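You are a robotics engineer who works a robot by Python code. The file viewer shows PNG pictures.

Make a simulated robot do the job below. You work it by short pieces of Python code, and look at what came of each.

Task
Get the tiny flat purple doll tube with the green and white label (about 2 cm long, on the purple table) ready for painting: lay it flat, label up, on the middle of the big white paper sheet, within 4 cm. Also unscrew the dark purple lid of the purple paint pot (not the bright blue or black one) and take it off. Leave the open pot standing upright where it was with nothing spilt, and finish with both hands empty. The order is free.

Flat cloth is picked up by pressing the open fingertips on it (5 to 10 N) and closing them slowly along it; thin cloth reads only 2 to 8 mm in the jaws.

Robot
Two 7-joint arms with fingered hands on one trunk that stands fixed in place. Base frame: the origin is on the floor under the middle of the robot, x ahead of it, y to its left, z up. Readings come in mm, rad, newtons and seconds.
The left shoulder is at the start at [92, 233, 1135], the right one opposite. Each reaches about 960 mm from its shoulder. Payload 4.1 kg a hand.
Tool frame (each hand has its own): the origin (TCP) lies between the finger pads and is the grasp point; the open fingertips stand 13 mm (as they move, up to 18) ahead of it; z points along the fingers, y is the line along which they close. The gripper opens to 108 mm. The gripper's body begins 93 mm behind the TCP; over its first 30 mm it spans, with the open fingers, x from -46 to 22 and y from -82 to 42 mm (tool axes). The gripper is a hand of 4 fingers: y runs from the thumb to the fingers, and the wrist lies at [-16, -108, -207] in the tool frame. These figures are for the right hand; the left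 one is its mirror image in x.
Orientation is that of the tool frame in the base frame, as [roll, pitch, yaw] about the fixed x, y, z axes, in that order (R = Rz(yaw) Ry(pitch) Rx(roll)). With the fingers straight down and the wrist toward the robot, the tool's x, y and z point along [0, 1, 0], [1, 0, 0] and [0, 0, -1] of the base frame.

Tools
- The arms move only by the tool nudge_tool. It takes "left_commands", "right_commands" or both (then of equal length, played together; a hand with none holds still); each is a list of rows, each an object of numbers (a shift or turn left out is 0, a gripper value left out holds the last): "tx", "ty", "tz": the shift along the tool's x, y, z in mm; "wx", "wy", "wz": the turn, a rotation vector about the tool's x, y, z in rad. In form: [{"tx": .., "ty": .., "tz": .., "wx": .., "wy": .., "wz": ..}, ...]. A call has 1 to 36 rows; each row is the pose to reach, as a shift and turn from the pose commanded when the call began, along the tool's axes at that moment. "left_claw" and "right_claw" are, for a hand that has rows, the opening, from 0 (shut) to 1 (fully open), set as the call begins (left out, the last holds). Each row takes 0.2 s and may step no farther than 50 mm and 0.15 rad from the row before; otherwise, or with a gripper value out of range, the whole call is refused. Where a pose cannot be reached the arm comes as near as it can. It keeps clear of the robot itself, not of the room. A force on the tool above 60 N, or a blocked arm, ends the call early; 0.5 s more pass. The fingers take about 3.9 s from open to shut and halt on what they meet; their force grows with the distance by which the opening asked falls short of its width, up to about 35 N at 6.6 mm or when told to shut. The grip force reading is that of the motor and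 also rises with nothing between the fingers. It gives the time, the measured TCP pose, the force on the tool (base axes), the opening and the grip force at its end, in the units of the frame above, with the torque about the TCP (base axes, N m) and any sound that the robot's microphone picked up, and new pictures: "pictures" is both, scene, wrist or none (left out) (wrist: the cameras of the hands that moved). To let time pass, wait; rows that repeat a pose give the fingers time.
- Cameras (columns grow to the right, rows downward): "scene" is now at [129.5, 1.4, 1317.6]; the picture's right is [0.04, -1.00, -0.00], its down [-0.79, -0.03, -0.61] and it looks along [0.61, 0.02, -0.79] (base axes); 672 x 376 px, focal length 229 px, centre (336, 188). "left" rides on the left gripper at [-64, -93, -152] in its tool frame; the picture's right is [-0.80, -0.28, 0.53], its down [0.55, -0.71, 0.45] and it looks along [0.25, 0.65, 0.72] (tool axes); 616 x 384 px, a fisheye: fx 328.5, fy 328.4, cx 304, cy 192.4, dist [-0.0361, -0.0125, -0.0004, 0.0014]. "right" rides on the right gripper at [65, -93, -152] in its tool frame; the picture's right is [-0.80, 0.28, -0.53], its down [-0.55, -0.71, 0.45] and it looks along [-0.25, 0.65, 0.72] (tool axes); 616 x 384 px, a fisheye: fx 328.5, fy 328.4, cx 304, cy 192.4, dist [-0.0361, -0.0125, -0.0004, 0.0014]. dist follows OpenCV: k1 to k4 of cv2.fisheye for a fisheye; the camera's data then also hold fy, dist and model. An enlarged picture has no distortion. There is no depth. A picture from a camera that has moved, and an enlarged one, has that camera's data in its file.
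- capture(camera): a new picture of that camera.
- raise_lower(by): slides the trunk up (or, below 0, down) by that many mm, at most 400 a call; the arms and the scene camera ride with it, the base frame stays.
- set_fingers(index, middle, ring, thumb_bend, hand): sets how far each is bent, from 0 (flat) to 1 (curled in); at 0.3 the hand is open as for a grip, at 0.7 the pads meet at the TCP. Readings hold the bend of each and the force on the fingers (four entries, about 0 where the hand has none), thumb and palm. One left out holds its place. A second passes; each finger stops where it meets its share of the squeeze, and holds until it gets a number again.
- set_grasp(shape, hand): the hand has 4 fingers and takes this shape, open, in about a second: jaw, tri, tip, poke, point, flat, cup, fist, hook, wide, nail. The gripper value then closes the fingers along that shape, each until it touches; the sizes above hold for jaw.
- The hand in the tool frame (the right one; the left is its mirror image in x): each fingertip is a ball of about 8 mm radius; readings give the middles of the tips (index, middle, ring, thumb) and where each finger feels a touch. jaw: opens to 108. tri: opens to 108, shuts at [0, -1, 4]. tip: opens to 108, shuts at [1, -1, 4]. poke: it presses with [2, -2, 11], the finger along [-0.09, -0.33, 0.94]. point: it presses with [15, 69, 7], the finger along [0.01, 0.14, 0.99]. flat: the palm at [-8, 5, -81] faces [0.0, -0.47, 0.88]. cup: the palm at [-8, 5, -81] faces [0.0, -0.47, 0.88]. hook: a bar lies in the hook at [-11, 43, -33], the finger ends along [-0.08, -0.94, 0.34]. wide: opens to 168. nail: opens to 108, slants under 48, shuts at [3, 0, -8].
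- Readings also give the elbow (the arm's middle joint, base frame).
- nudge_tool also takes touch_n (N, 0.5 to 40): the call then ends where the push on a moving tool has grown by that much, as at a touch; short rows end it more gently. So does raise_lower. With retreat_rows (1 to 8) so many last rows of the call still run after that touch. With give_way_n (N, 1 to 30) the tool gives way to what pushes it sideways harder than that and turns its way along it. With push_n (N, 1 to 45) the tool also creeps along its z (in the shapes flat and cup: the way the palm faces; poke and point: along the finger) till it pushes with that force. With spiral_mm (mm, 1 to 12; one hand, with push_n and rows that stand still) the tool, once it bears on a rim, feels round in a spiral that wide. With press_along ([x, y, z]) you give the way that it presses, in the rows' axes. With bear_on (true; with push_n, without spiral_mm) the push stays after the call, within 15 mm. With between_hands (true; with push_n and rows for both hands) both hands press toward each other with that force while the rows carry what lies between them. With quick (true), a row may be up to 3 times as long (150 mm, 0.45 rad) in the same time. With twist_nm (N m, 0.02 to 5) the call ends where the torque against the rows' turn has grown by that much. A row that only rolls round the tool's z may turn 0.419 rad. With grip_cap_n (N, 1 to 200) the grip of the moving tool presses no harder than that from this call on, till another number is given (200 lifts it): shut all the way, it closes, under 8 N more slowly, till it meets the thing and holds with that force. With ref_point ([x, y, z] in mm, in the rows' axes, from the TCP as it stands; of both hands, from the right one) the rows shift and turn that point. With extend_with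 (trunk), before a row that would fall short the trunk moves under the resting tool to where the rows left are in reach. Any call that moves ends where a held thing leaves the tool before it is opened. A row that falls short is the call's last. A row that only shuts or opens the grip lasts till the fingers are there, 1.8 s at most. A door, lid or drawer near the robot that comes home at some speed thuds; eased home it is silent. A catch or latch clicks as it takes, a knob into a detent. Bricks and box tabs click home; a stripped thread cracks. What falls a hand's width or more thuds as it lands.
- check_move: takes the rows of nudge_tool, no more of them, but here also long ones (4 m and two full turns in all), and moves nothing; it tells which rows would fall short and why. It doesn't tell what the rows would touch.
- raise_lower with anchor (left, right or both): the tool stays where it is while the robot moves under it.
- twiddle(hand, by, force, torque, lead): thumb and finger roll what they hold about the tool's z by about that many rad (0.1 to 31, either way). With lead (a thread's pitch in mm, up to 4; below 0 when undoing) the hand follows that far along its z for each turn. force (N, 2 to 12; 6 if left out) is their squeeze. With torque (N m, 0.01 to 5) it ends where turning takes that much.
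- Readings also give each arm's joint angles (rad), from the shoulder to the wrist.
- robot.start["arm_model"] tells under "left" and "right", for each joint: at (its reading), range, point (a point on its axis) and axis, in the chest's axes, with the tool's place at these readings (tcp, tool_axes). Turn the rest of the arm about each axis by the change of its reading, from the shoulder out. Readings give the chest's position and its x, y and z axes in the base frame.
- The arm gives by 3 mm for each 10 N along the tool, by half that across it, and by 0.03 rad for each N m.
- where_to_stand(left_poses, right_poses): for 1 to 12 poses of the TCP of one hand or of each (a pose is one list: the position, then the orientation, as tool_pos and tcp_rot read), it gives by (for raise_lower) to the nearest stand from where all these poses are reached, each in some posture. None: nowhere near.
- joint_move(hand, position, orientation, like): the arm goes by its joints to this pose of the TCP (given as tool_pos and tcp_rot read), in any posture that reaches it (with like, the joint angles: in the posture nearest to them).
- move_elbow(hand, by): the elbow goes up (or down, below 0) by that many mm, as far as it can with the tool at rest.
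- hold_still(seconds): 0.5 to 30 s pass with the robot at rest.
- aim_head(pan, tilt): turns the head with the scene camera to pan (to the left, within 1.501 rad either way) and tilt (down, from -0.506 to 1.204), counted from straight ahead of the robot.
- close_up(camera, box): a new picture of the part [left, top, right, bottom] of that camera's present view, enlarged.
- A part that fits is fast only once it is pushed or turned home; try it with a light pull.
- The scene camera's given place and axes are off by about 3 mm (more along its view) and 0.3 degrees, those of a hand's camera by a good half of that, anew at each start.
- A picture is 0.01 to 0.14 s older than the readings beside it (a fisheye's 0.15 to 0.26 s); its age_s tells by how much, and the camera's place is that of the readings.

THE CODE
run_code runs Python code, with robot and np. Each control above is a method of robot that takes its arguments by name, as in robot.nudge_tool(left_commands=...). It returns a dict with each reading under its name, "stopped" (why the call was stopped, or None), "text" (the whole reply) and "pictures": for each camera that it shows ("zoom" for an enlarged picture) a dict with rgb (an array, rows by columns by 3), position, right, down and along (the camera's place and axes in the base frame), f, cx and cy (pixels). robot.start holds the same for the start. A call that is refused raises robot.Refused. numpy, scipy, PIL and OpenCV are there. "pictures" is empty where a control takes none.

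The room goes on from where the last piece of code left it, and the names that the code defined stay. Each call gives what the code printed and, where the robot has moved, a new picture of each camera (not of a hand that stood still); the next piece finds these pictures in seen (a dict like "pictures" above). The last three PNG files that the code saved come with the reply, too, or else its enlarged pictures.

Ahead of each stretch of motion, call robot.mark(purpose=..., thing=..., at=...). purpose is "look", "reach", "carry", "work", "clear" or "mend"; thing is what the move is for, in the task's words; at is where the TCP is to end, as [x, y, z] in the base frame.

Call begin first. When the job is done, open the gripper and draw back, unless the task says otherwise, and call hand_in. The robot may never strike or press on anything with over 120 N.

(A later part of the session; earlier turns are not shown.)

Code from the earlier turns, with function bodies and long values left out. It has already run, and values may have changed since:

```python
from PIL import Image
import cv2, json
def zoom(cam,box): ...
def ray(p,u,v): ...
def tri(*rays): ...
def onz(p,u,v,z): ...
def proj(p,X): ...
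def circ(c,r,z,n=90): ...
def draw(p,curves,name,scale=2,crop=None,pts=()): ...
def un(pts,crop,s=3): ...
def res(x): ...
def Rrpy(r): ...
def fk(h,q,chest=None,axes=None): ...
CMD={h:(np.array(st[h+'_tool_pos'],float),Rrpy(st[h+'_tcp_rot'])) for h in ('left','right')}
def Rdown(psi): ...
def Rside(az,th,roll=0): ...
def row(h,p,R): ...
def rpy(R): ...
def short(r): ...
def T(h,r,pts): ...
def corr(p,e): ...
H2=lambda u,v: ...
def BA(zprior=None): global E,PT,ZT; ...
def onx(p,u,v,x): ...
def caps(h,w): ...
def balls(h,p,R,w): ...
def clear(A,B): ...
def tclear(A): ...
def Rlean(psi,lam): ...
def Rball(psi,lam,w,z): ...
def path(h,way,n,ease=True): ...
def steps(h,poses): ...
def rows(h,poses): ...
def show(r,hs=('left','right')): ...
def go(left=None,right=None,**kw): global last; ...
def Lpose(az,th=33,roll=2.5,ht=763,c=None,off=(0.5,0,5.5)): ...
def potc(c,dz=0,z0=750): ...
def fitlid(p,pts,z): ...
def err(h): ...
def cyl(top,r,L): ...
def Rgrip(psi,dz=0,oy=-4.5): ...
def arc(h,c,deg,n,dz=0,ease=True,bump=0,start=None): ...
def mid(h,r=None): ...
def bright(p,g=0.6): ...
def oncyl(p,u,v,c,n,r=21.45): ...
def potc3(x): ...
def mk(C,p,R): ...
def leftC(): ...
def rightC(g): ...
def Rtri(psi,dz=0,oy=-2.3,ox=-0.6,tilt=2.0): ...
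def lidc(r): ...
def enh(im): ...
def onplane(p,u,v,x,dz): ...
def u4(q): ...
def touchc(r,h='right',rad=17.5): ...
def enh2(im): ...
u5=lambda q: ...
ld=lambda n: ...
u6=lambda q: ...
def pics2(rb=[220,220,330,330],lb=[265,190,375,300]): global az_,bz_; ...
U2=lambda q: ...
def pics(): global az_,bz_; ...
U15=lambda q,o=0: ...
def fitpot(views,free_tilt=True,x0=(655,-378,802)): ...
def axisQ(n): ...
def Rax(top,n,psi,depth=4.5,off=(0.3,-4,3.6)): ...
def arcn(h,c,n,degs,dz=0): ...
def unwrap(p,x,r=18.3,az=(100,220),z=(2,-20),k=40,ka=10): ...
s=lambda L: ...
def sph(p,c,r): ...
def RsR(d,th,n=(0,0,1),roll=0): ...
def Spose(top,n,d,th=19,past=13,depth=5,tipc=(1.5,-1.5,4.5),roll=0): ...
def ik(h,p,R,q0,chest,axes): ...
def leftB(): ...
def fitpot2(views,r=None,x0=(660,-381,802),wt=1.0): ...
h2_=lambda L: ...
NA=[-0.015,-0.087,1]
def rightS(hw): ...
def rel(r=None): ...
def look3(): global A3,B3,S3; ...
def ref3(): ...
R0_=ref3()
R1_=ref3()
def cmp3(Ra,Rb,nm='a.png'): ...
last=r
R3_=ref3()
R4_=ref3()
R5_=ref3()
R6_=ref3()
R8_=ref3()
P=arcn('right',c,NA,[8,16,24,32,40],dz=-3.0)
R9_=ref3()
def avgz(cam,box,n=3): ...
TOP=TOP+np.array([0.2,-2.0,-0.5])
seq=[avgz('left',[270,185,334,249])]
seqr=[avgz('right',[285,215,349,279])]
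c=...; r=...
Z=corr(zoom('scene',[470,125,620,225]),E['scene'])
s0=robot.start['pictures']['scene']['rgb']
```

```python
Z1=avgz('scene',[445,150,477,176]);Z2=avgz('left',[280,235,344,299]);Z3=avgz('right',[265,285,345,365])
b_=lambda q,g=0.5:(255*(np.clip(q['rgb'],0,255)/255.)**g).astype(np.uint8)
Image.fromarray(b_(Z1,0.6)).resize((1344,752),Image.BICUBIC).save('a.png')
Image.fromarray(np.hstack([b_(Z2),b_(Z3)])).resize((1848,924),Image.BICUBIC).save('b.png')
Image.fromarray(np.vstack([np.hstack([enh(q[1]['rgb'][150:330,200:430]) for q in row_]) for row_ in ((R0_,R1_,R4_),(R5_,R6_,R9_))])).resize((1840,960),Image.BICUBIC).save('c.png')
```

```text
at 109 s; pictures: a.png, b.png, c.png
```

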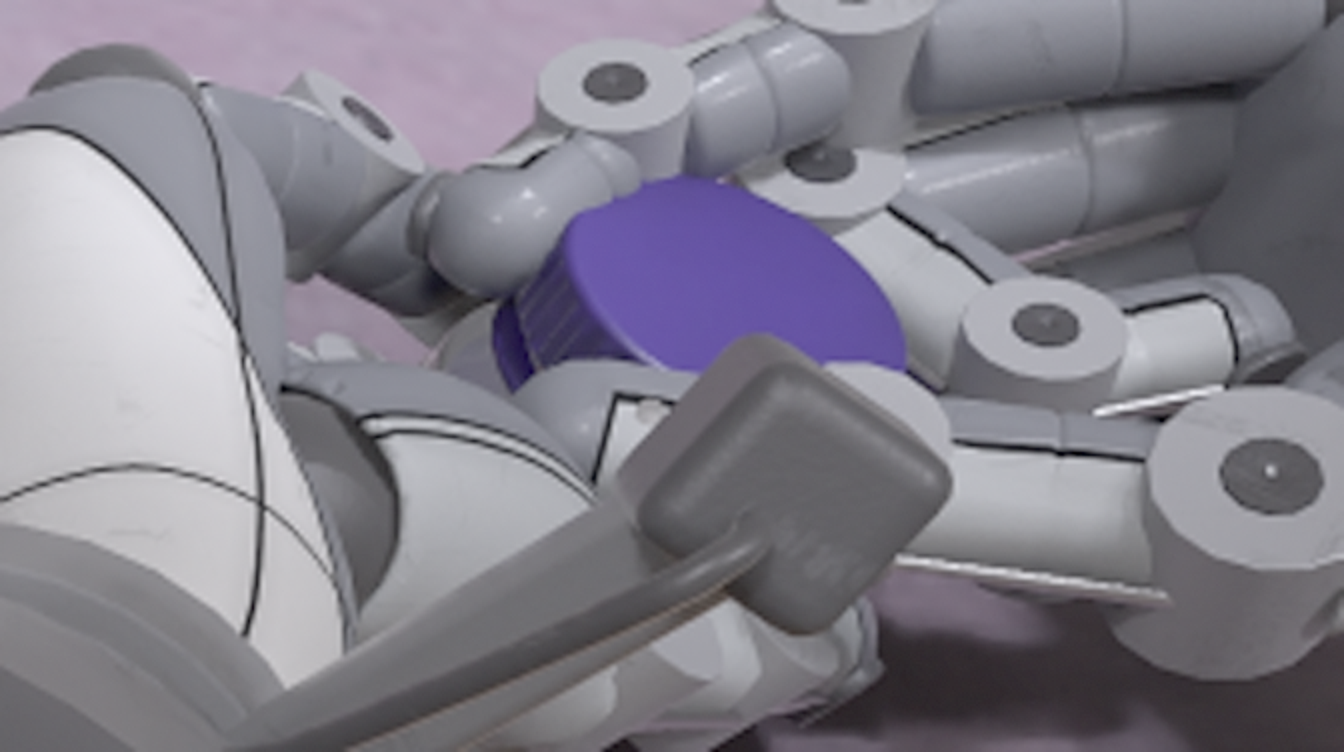

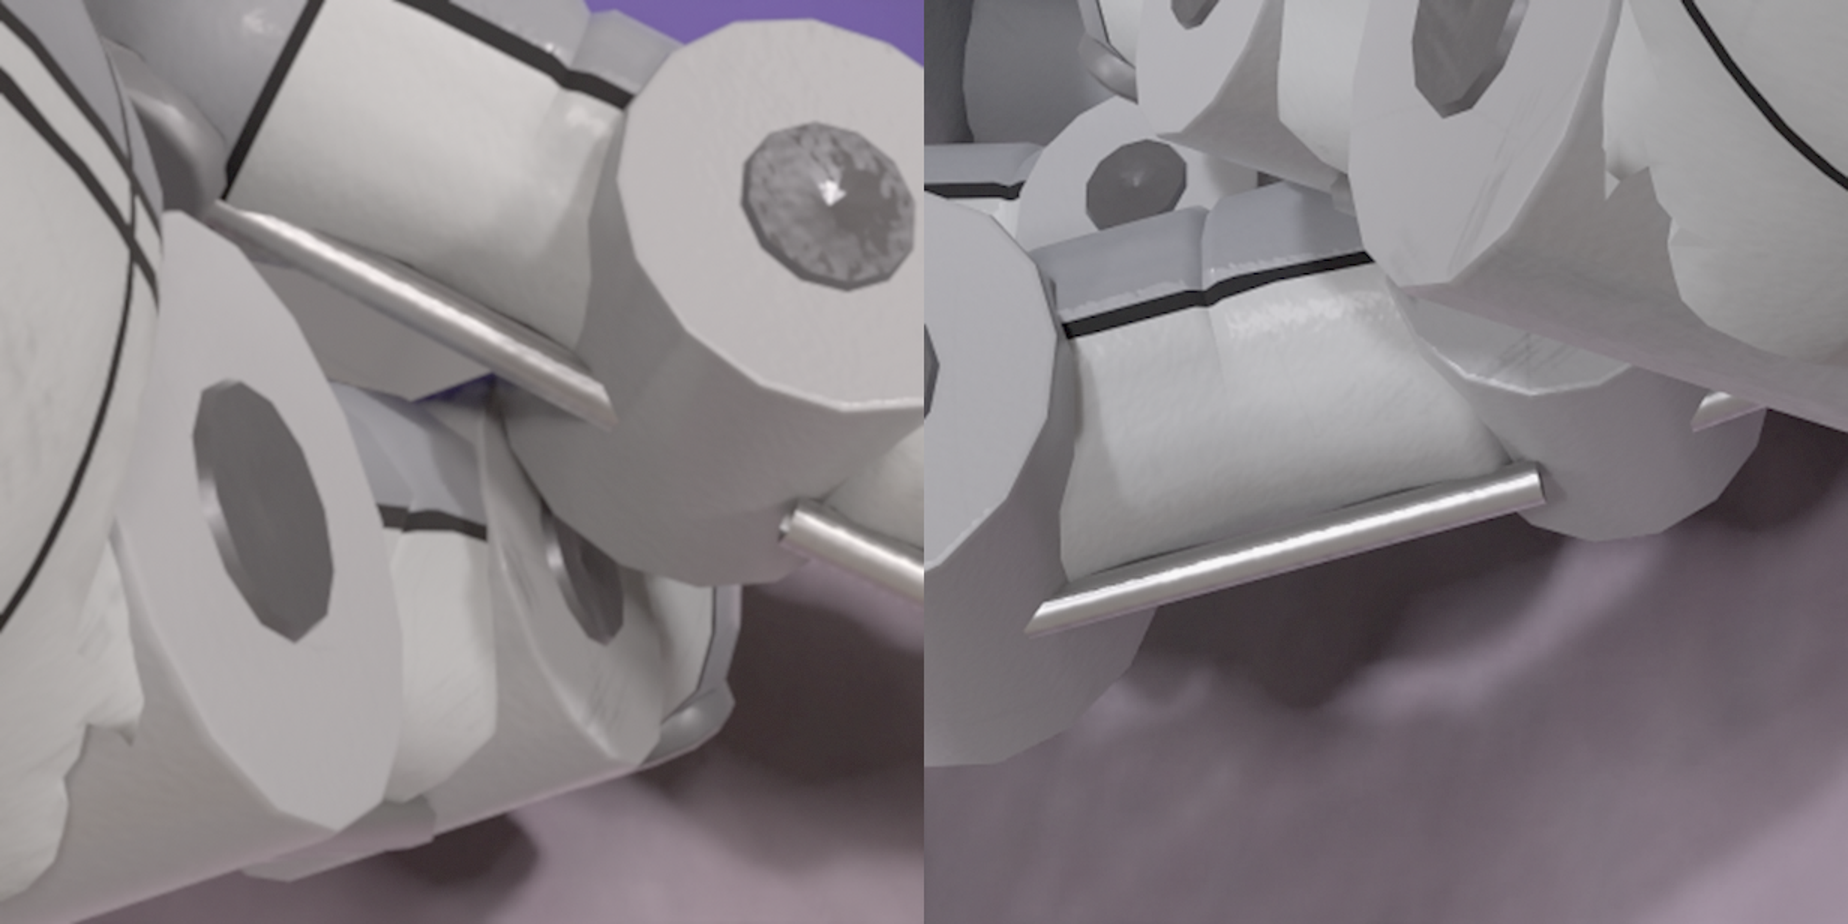

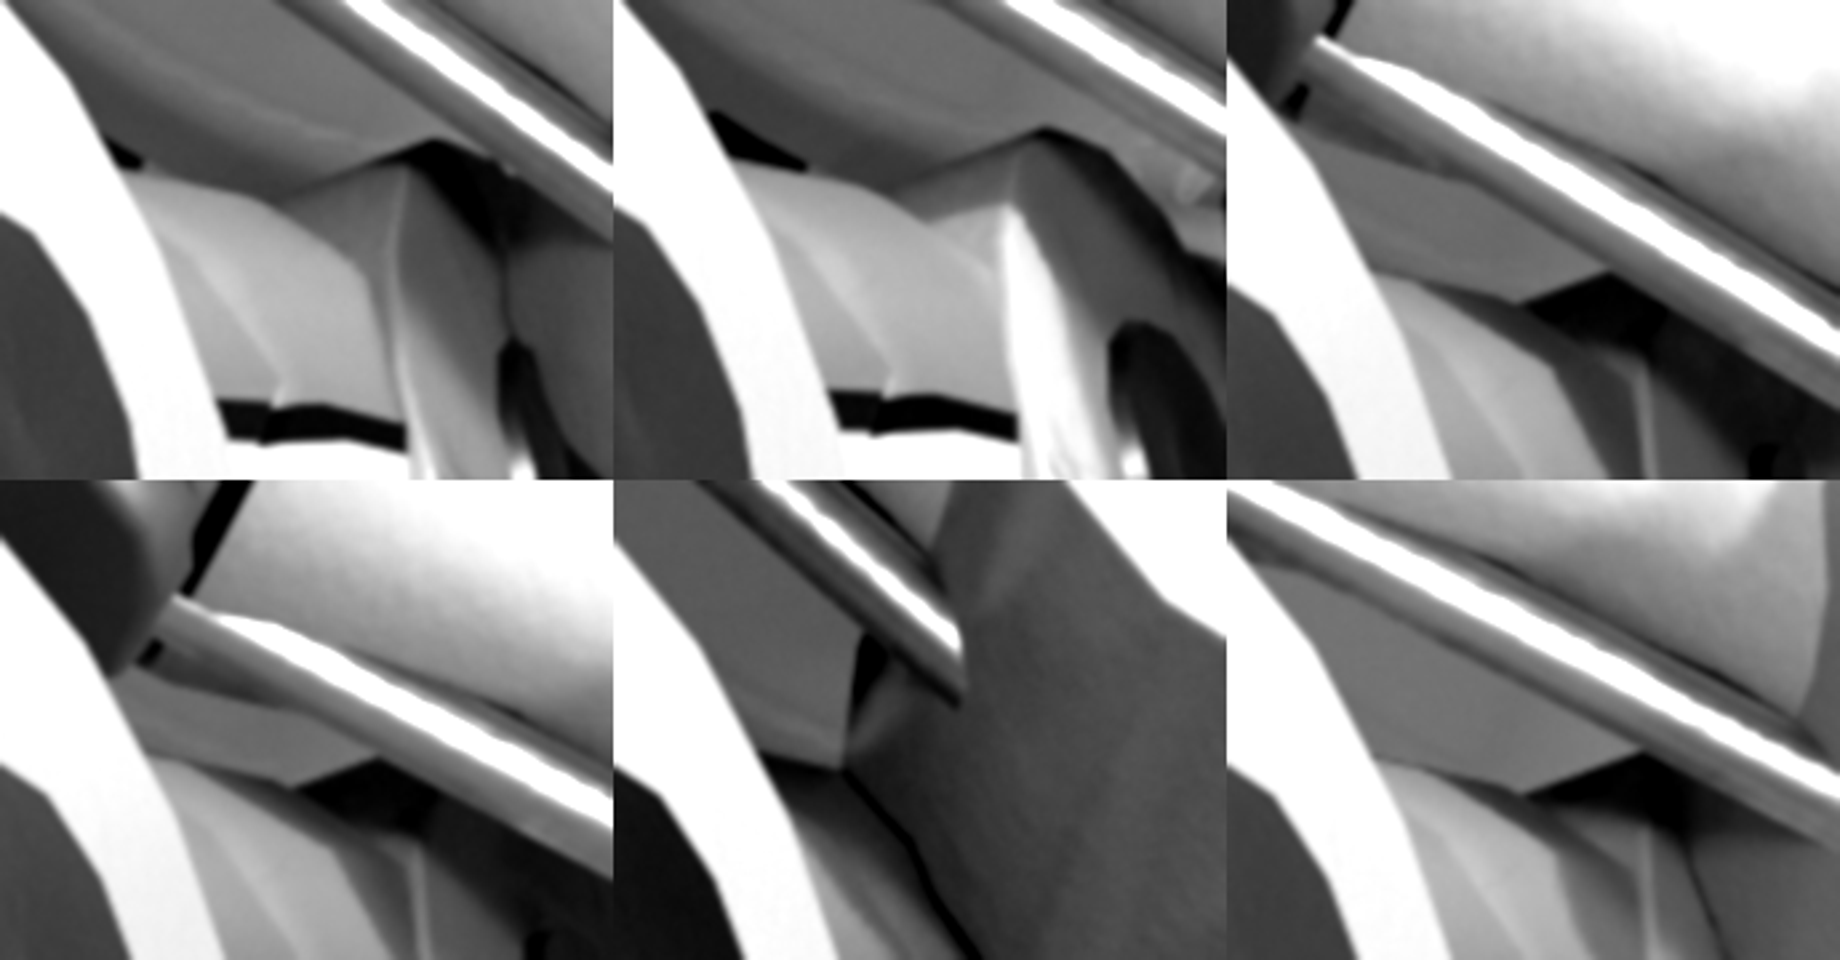

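```python
def toptex(q,s=4,k=45):
    f=np.asarray(q['rgb'],np.float32);m=((f[...,2]>1.5*f[...,1])&(f[...,2]>60)).astype(np.uint8);m=cv2.erode(m,np.ones((21,21),np.uint8)).astype(np.float32)
    g=f.mean(2);bl=lambda s:cv2.GaussianBlur(g*m,(0,0),s)/np.maximum(cv2.GaussianBlur(m,(0,0),s),1e-3)
    return (np.clip(128+(bl(s)-bl(25))*k*3,0,255)*m).astype(np.uint8)
Image.fromarray(np.vstack([np.hstack([toptex(q) for q in row_]) for row_ in ((R4_[0],R5_[0],seq[0]),(R4_[2],R5_[2],seqr[0]))])).save('a.png')
Image.fromarray(np.vstack([np.hstack([enh2(np.asarray(q['rgb'])[110:210,380:470]) for q in row_]) for row_ in ((R0_[2],R1_[2],R3_[2]),(R4_[2],R5_[2],R6_[2]))])).resize((1620,1200),Image.BICUBIC).save('b.png')
```

```text
at 109 s; pictures: a.png, b.png
```

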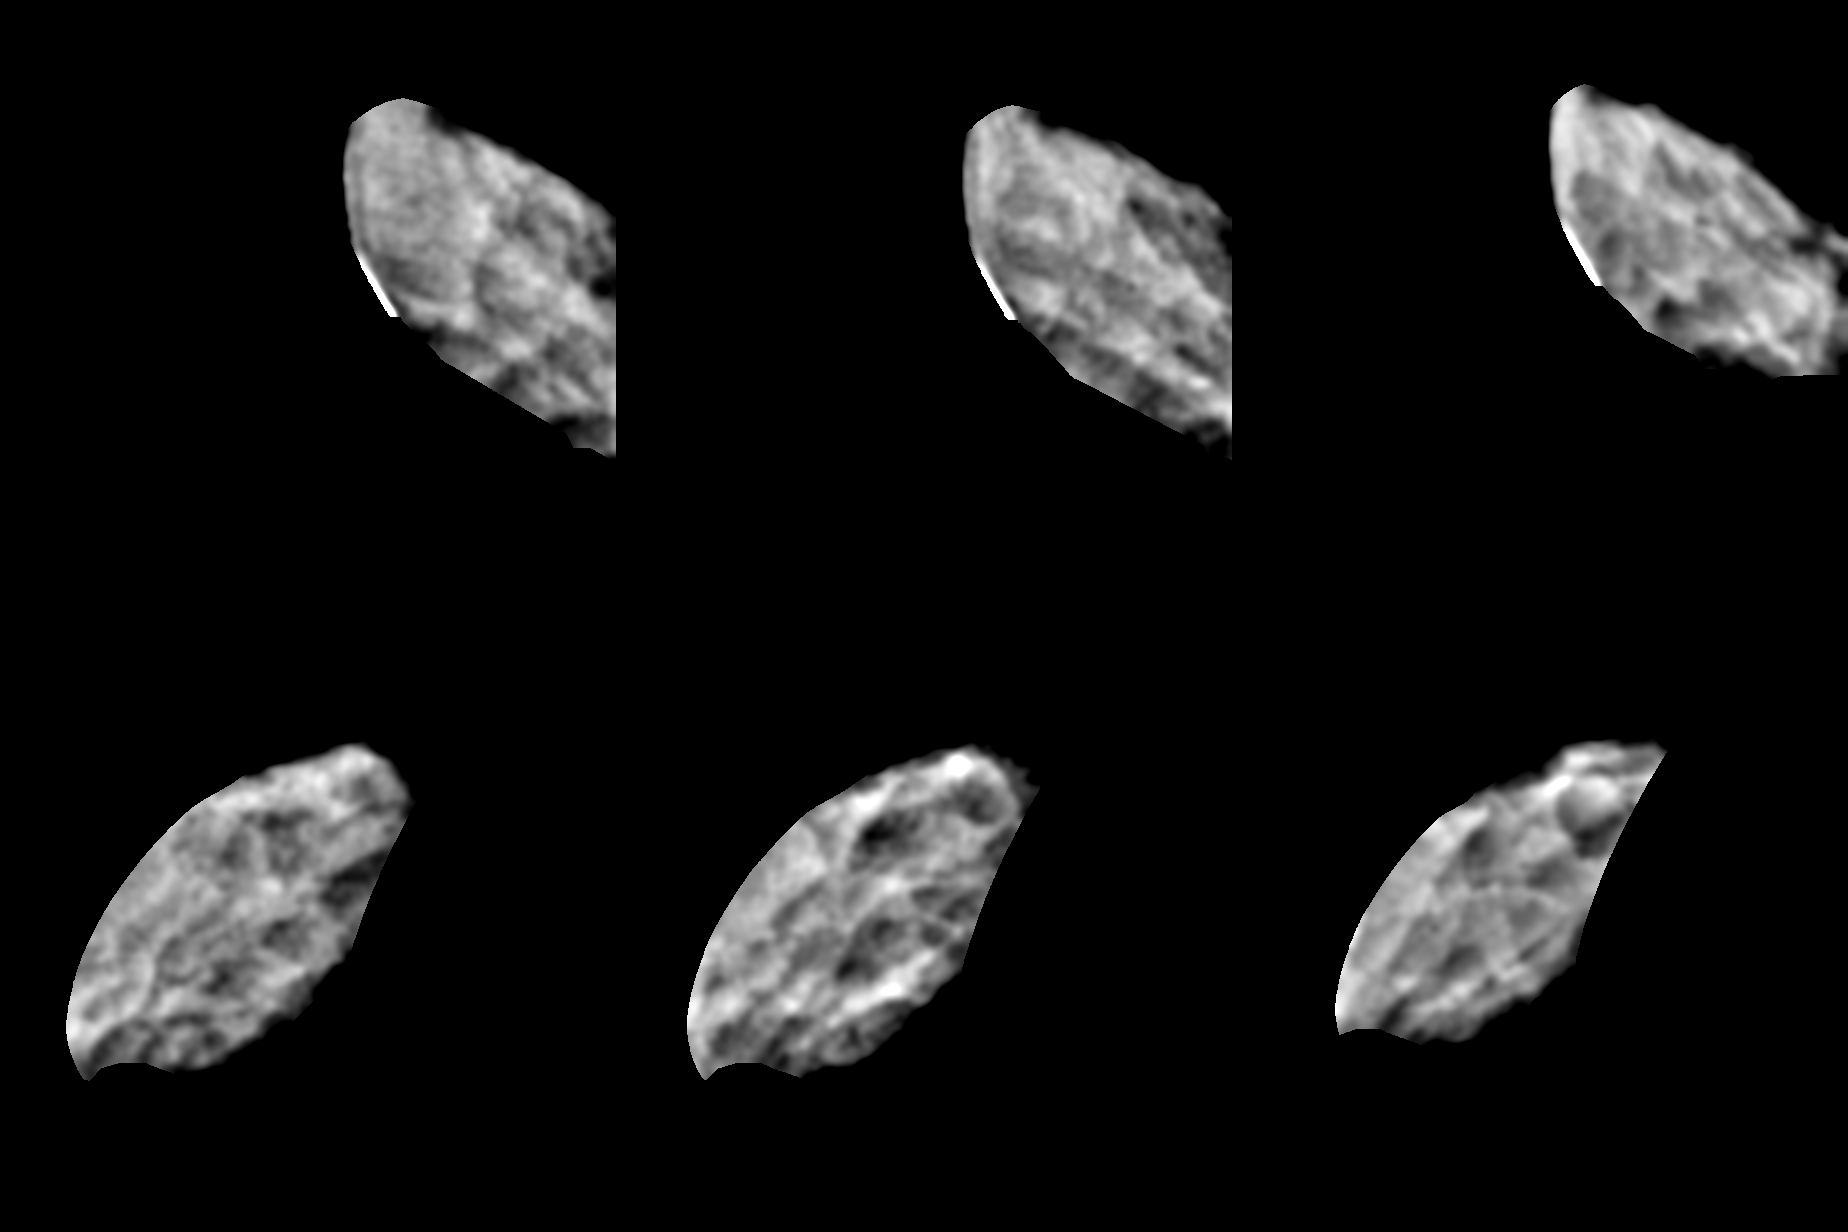

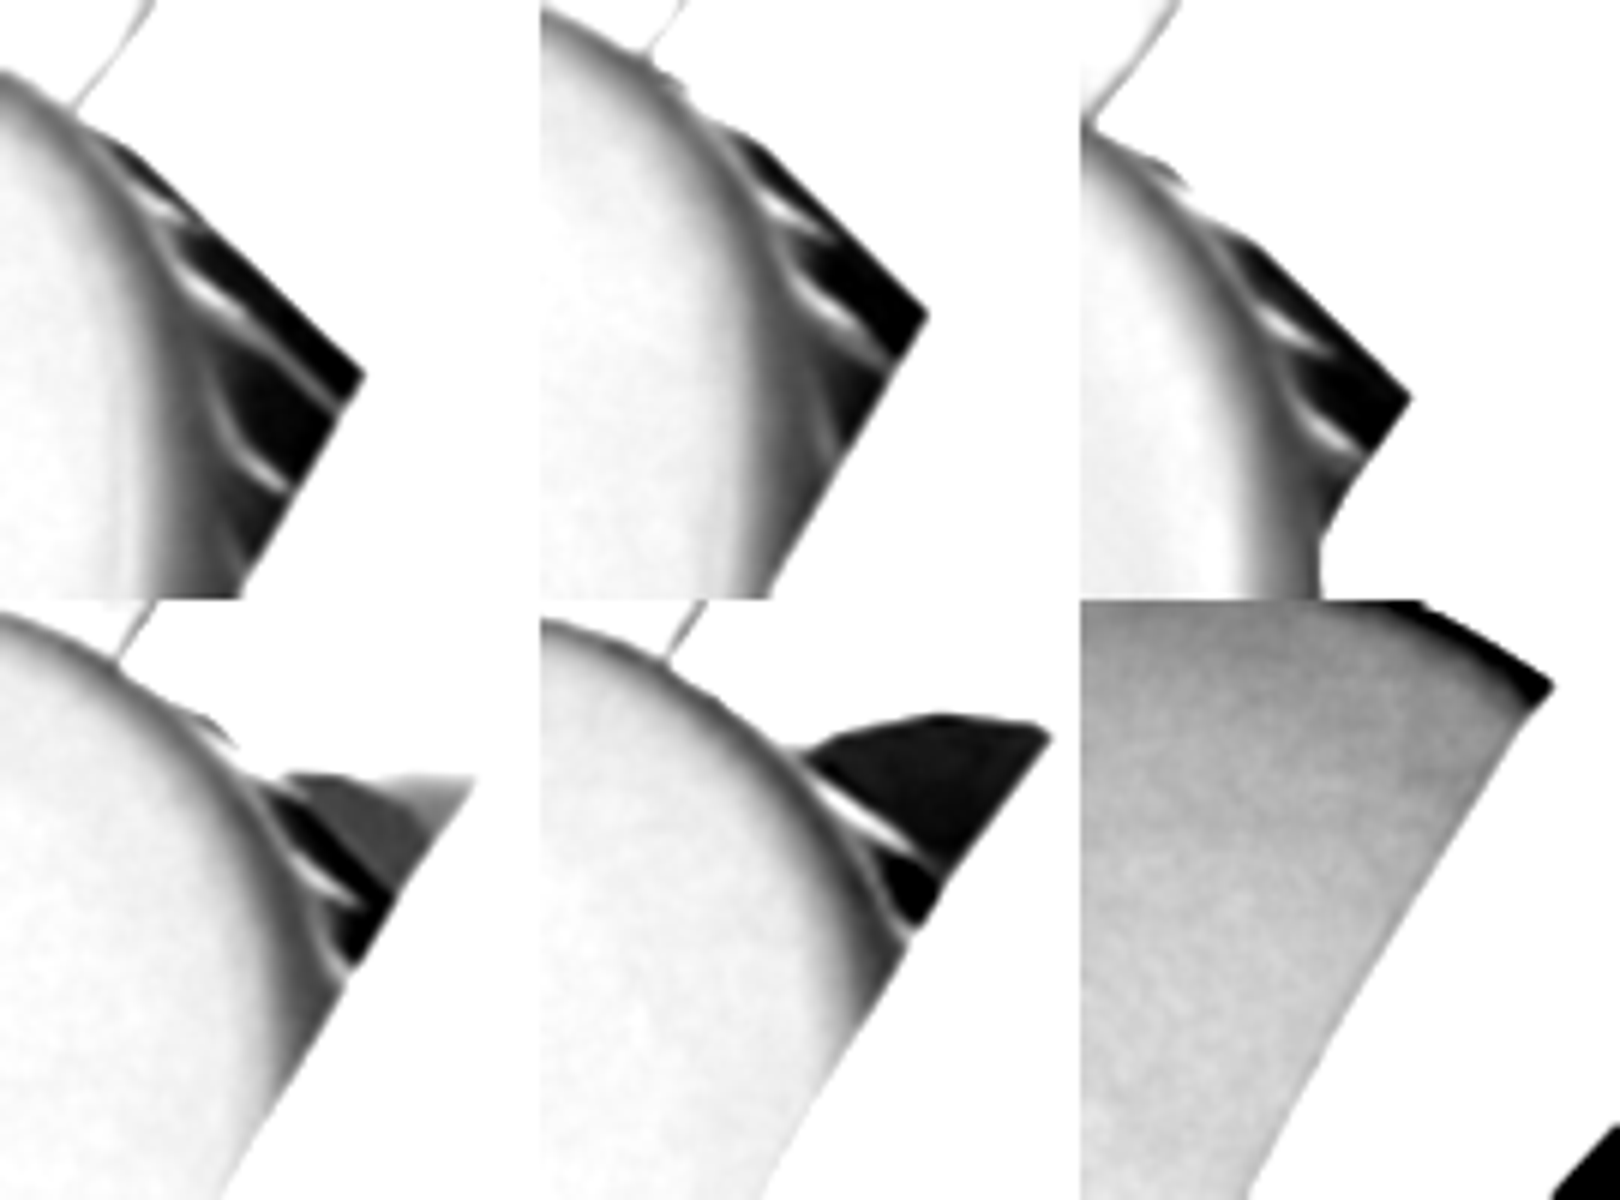

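```python
TOP=TOP+np.array([0.3,2.2,-1.0])
c=TOP-4.5*axisQ(NA)[0]-err('right')
P=arcn('right',c,NA,[-3,-9,-15,-21,-27,-32,-35,-36],dz=0)
up=np.array([0,0,8.]);w=[0.2,0.5,0.8,1,1,1,1,1]
P=[(p+up*k,R) for k,(p,R) in zip(w,P)];PL=[(CMD['left'][0]+up*k,CMD['left'][1]) for k in w]
robot.mark(purpose='mend',thing='dark purple lid of the purple paint pot',at=[float(v) for v in P[-1][0]])
r=robot.nudge_tool(right_commands=rows('right',P[:1]),right_claw=0,grip_cap_n=20);last=r;CMD['right']=P[0];show(r)
assert not r['stopped']
r=go(left=PL[1:],right=P[1:]);TOP=TOP+up;rel();print(r['right_shape'],r['left_fingertips'],r['right_fingertips'],err('right'),err('left'))
R10=ref3();cmp3(R8_,R10)
```

```text
t 110.1 stopped None {'left_touch': [[-2.9, 27.7, 0.2], [8.6, 15.7, -26.9], [39.4, 19.0, -35.3], [-0.2, -9.8, -0.5]], 'right_touch': [[-0.4, 17.1, -5.5], [-7.3, 10.1, -32.3], None, [-0.5, -13.4, -8.2]], "right joints allow a turn about the tool's z of": [0.524, -0.873], 'stops so far': 3}
  left [645.1, -386.6, 769.6] [-3.04, 1.109, 1.91] F [0.5, -0.7, 2.4] T [0.04, 0.04, 0.16] w 27.4 g 45.4 ff [31.0, 25.7, 1.1, 0.0, 33.1, 0.0] tips [-3.9, 28.8, 3.1] [-0.4, -12.8, 3.8]
  right [649.0, -362.9, 798.8] [3.108, -1.397, 1.569] F [-0.7, 0.1, -2.7] T [0.06, 0.0, -0.11] w 17.7 g 21.2 ff [22.4, 25.4, 0.1, 0.0, 30.3, 0.0] tips [-0.1, 15.6, 3.4] [0.1, -15.6, 1.7]
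t 112.0 stopped None {'left_touch': [[-2.7, 26.6, 2.6], [8.1, 13.3, -29.8], None, [-0.7, -9.6, -2.6]], 'right_touch': [[-0.8, 17.0, -5.2], [-9.1, 10.8, -32.2], None, [-0.1, -14.5, -6.0]], "left joints allow a turn about the tool's z of": [0.175, -0.873], "right joints allow a turn about the tool's z of": [1.047, -2.269], 'stops so far': 3}
  left [643.6, -387.0, 776.4] [-3.034, 1.107, 1.898] F [-2.7, 0.4, -1.6] T [0.07, 0.07, -0.46] w 27.0 g 43.7 ff [33.6, 22.0, 0.0, 0.1, 31.5, 0.0] tips [-3.9, 28.8, 3.1] [-0.4, -12.8, 3.8]
  right [658.5, -365.2, 804.4] [-2.962, -1.384, 0.806] F [1.9, -1.4, 1.8] T [-0.08, -0.12, 0.52] w 18.0 g 19.9 ff [22.1, 22.2, 0.1, 0.0, 22.2, 0.0] tips [1.0, 15.7, 3.6] [0.1, -15.6, 1.7]
left tips [[20.8, -9.4, -32.3], [-27.8, 50.1, -17.7], [-28.8, 61.7, -30.7], [-20.0, -18.1, -32.4]]
left touch [[18.4, -9.0, -33.0], [-2.0, 21.3, -30.0], [-18.0, -11.7, -30.0]]
left torque about axis -0.5 bend [0.54, 1.0, 1.0, 0.69]
right tips [[22.1, 6.9, -6.5], [-28.3, -40.3, 1.6], [-38.1, -48.5, -13.4], [-5.0, 22.5, -7.0]]
right touch [[18.2, -1.3, -6.0], [-2.6, -21.3, -7.0], [-8.3, 15.7, -5.2]]
right torque about axis 0.5 bend [0.64, 1.0, 1.0, 0.63]
tip [[-3.9, 28.8, 3.1], [10.7, -6.4, -65.2], [27.0, -3.7, -71.2], [-0.4, -12.8, 3.8]] [[1.0, 15.7, 3.6], [-8.7, 0.0, -63.5], [-26.3, -3.6, -71.4], [0.1, -15.6, 1.7]] [ 0.33  -2.055 -1.048] [ 0.802  1.05  -1.685]
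at 112 s; pictures: scene, right, left, a.png
```

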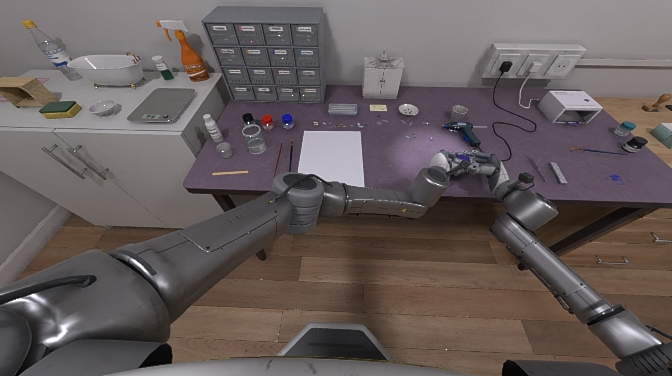

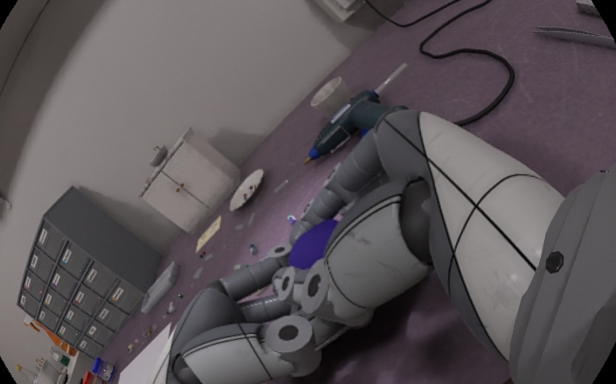

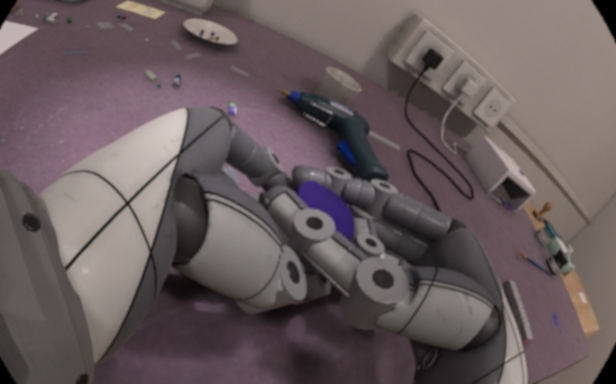

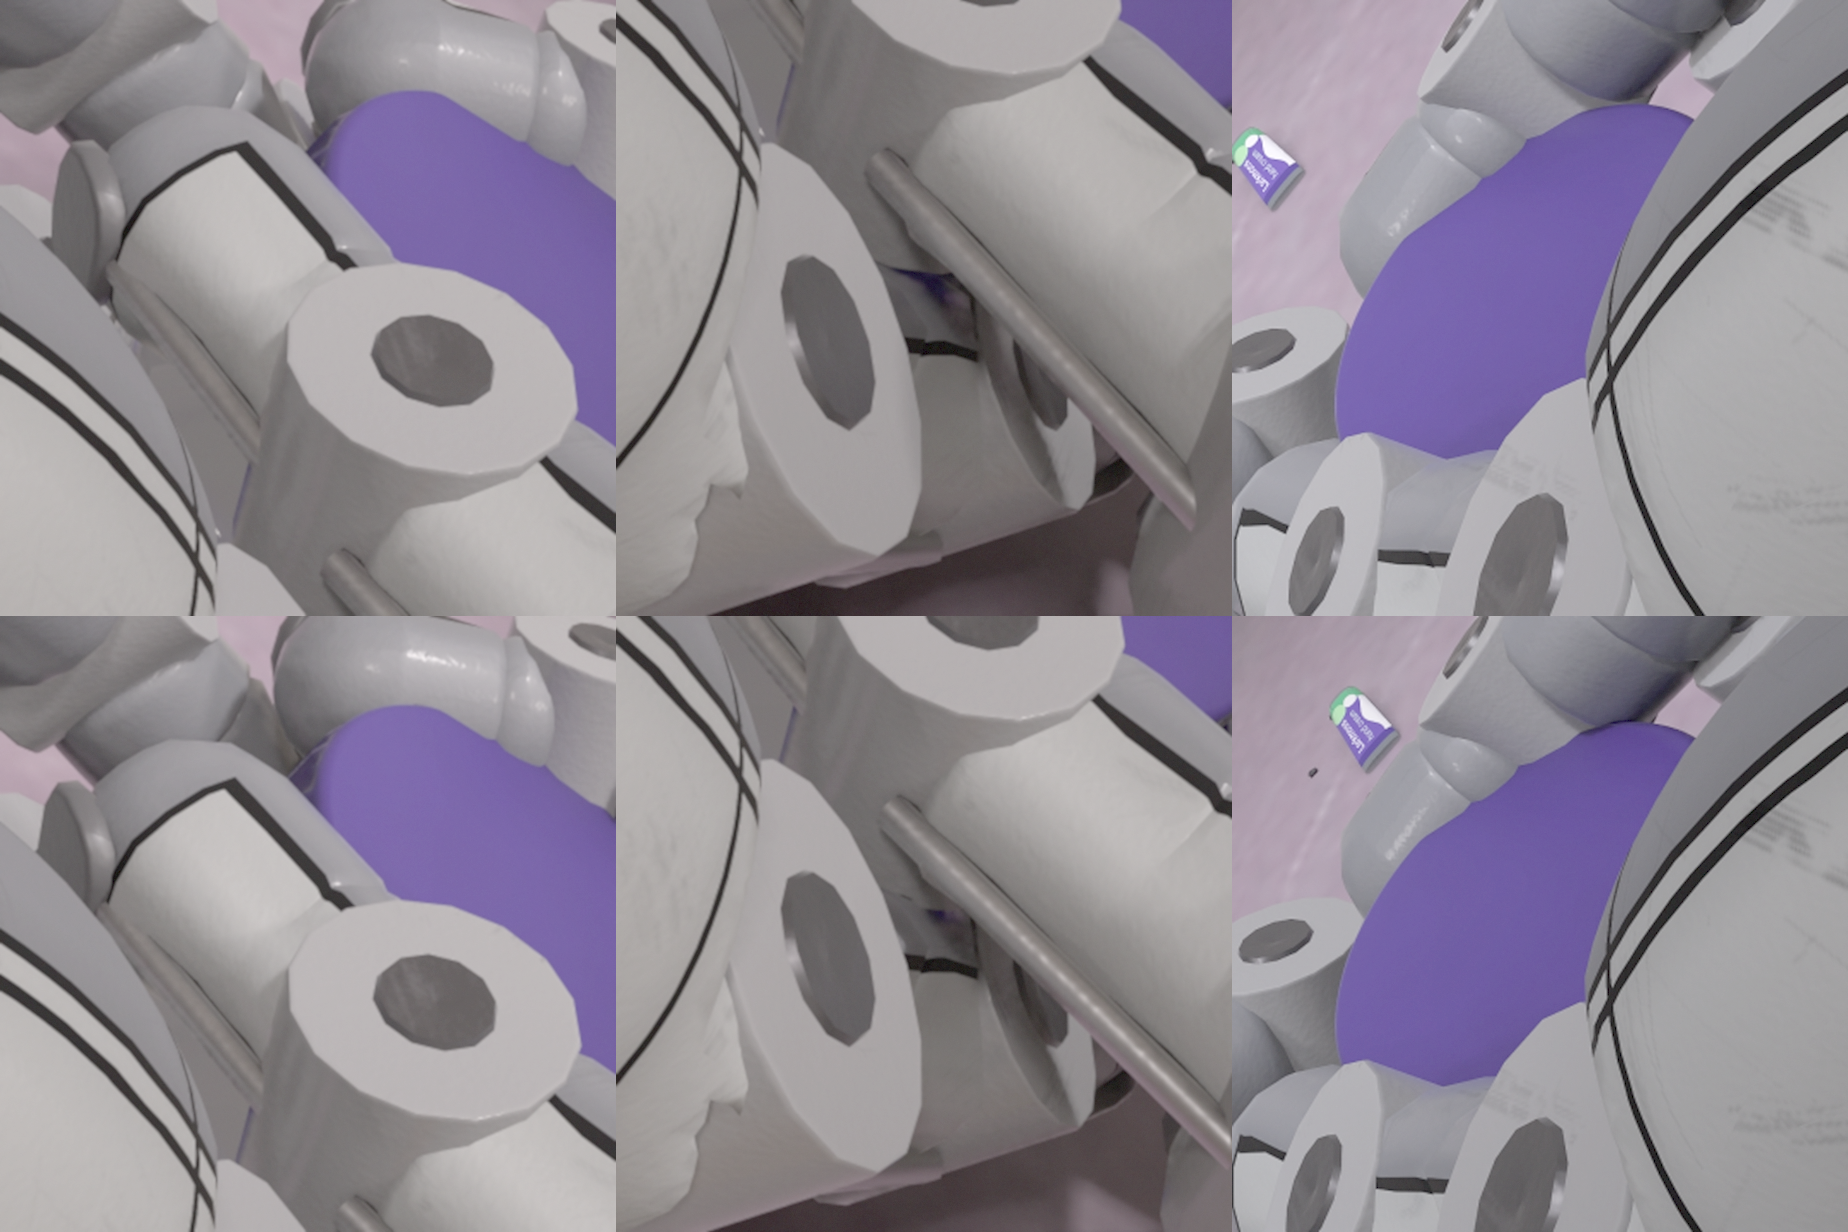

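```python
Z1=avgz('scene',[445,143,501,175],2);Z2=avgz('left',[270,130,470,330],2)
Image.fromarray(b_(Z1,0.6)).resize((1344,752),Image.BICUBIC).save('a.png'); Image.fromarray(b_(Z2,0.6)).resize((1232,1232),Image.BICUBIC).save('b.png')
```

```text
at 112 s; pictures: a.png, b.png
```

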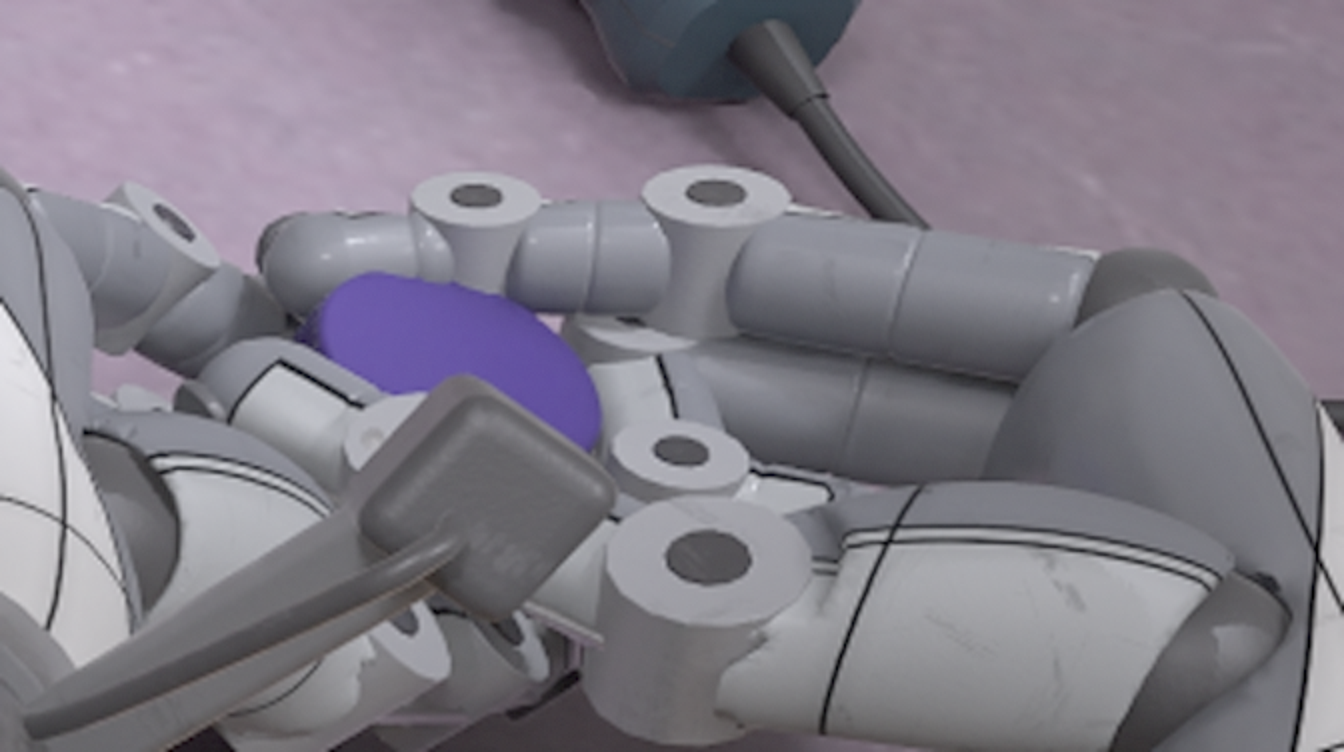

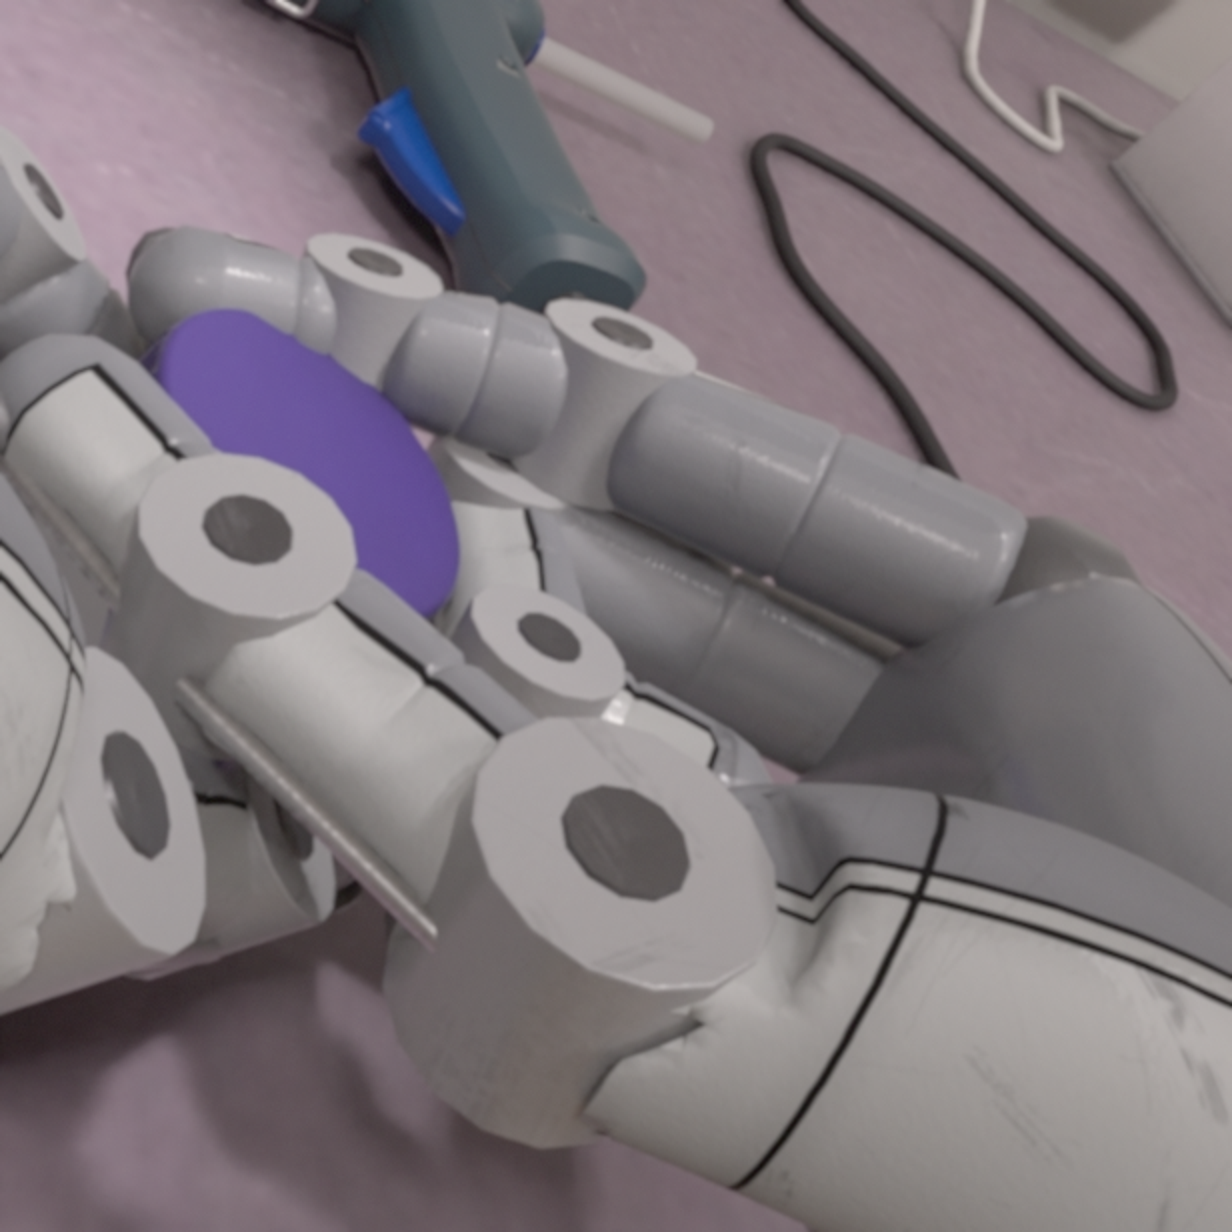

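```python
pt=np.array(last['right_tool_pos']);Rt=Rrpy(last['right_tcp_rot'])
def tri2(obs):
    A=np.zeros((3,3));b=np.zeros(3)
    for p,(u,v) in obs:
        o,d=ray(p,u,v);M=np.eye(3)-np.outer(d,d);A+=M;b+=M@o
    return np.linalg.solve(A,b)
Z3=avgz('right',[255,150,425,320],1);Image.fromarray(b_(Z3,0.6)).resize((1232,1232),Image.BICUBIC).save('a.png')
for k,(s_uv,l_uv,x) in dict(idip=((477,195),(376,262),10),ipip=((716,193),(622,332),13),mdip=((680,451),(549,637),-1.5),tip=(None,(247,529),10.5),tmcp=((708,557),(626,843),13),imcp=((1148,300),(1065,585),9)).items():
    print(k,onx(Z2,*h2_([l_uv])[0],x).round(1),None if s_uv is None else onx(Z1,*h2_([s_uv])[0],x).round(1))
print((TOP-5*axisQ(NA)[0]-pt)@Rt)
```

```text
idip [10.  28.2 -8.8] [10.  26.2 -9. ]
ipip [ 13.   37.7 -35.2] [ 13.   34.8 -35.1]
mdip [ -1.5   0.4 -43.9] [ -1.5  -1.  -43.4]
tip [ 10.5 -27.3 -17.3] None
tmcp [ 13.  -38.7 -53.1] [ 13.  -39.9 -52.4]
imcp [  9.   46.7 -89.9] [  9.   39.6 -85. ]
[ -2.175   1.115 -14.194]
at 112 s; pictures: a.png
```

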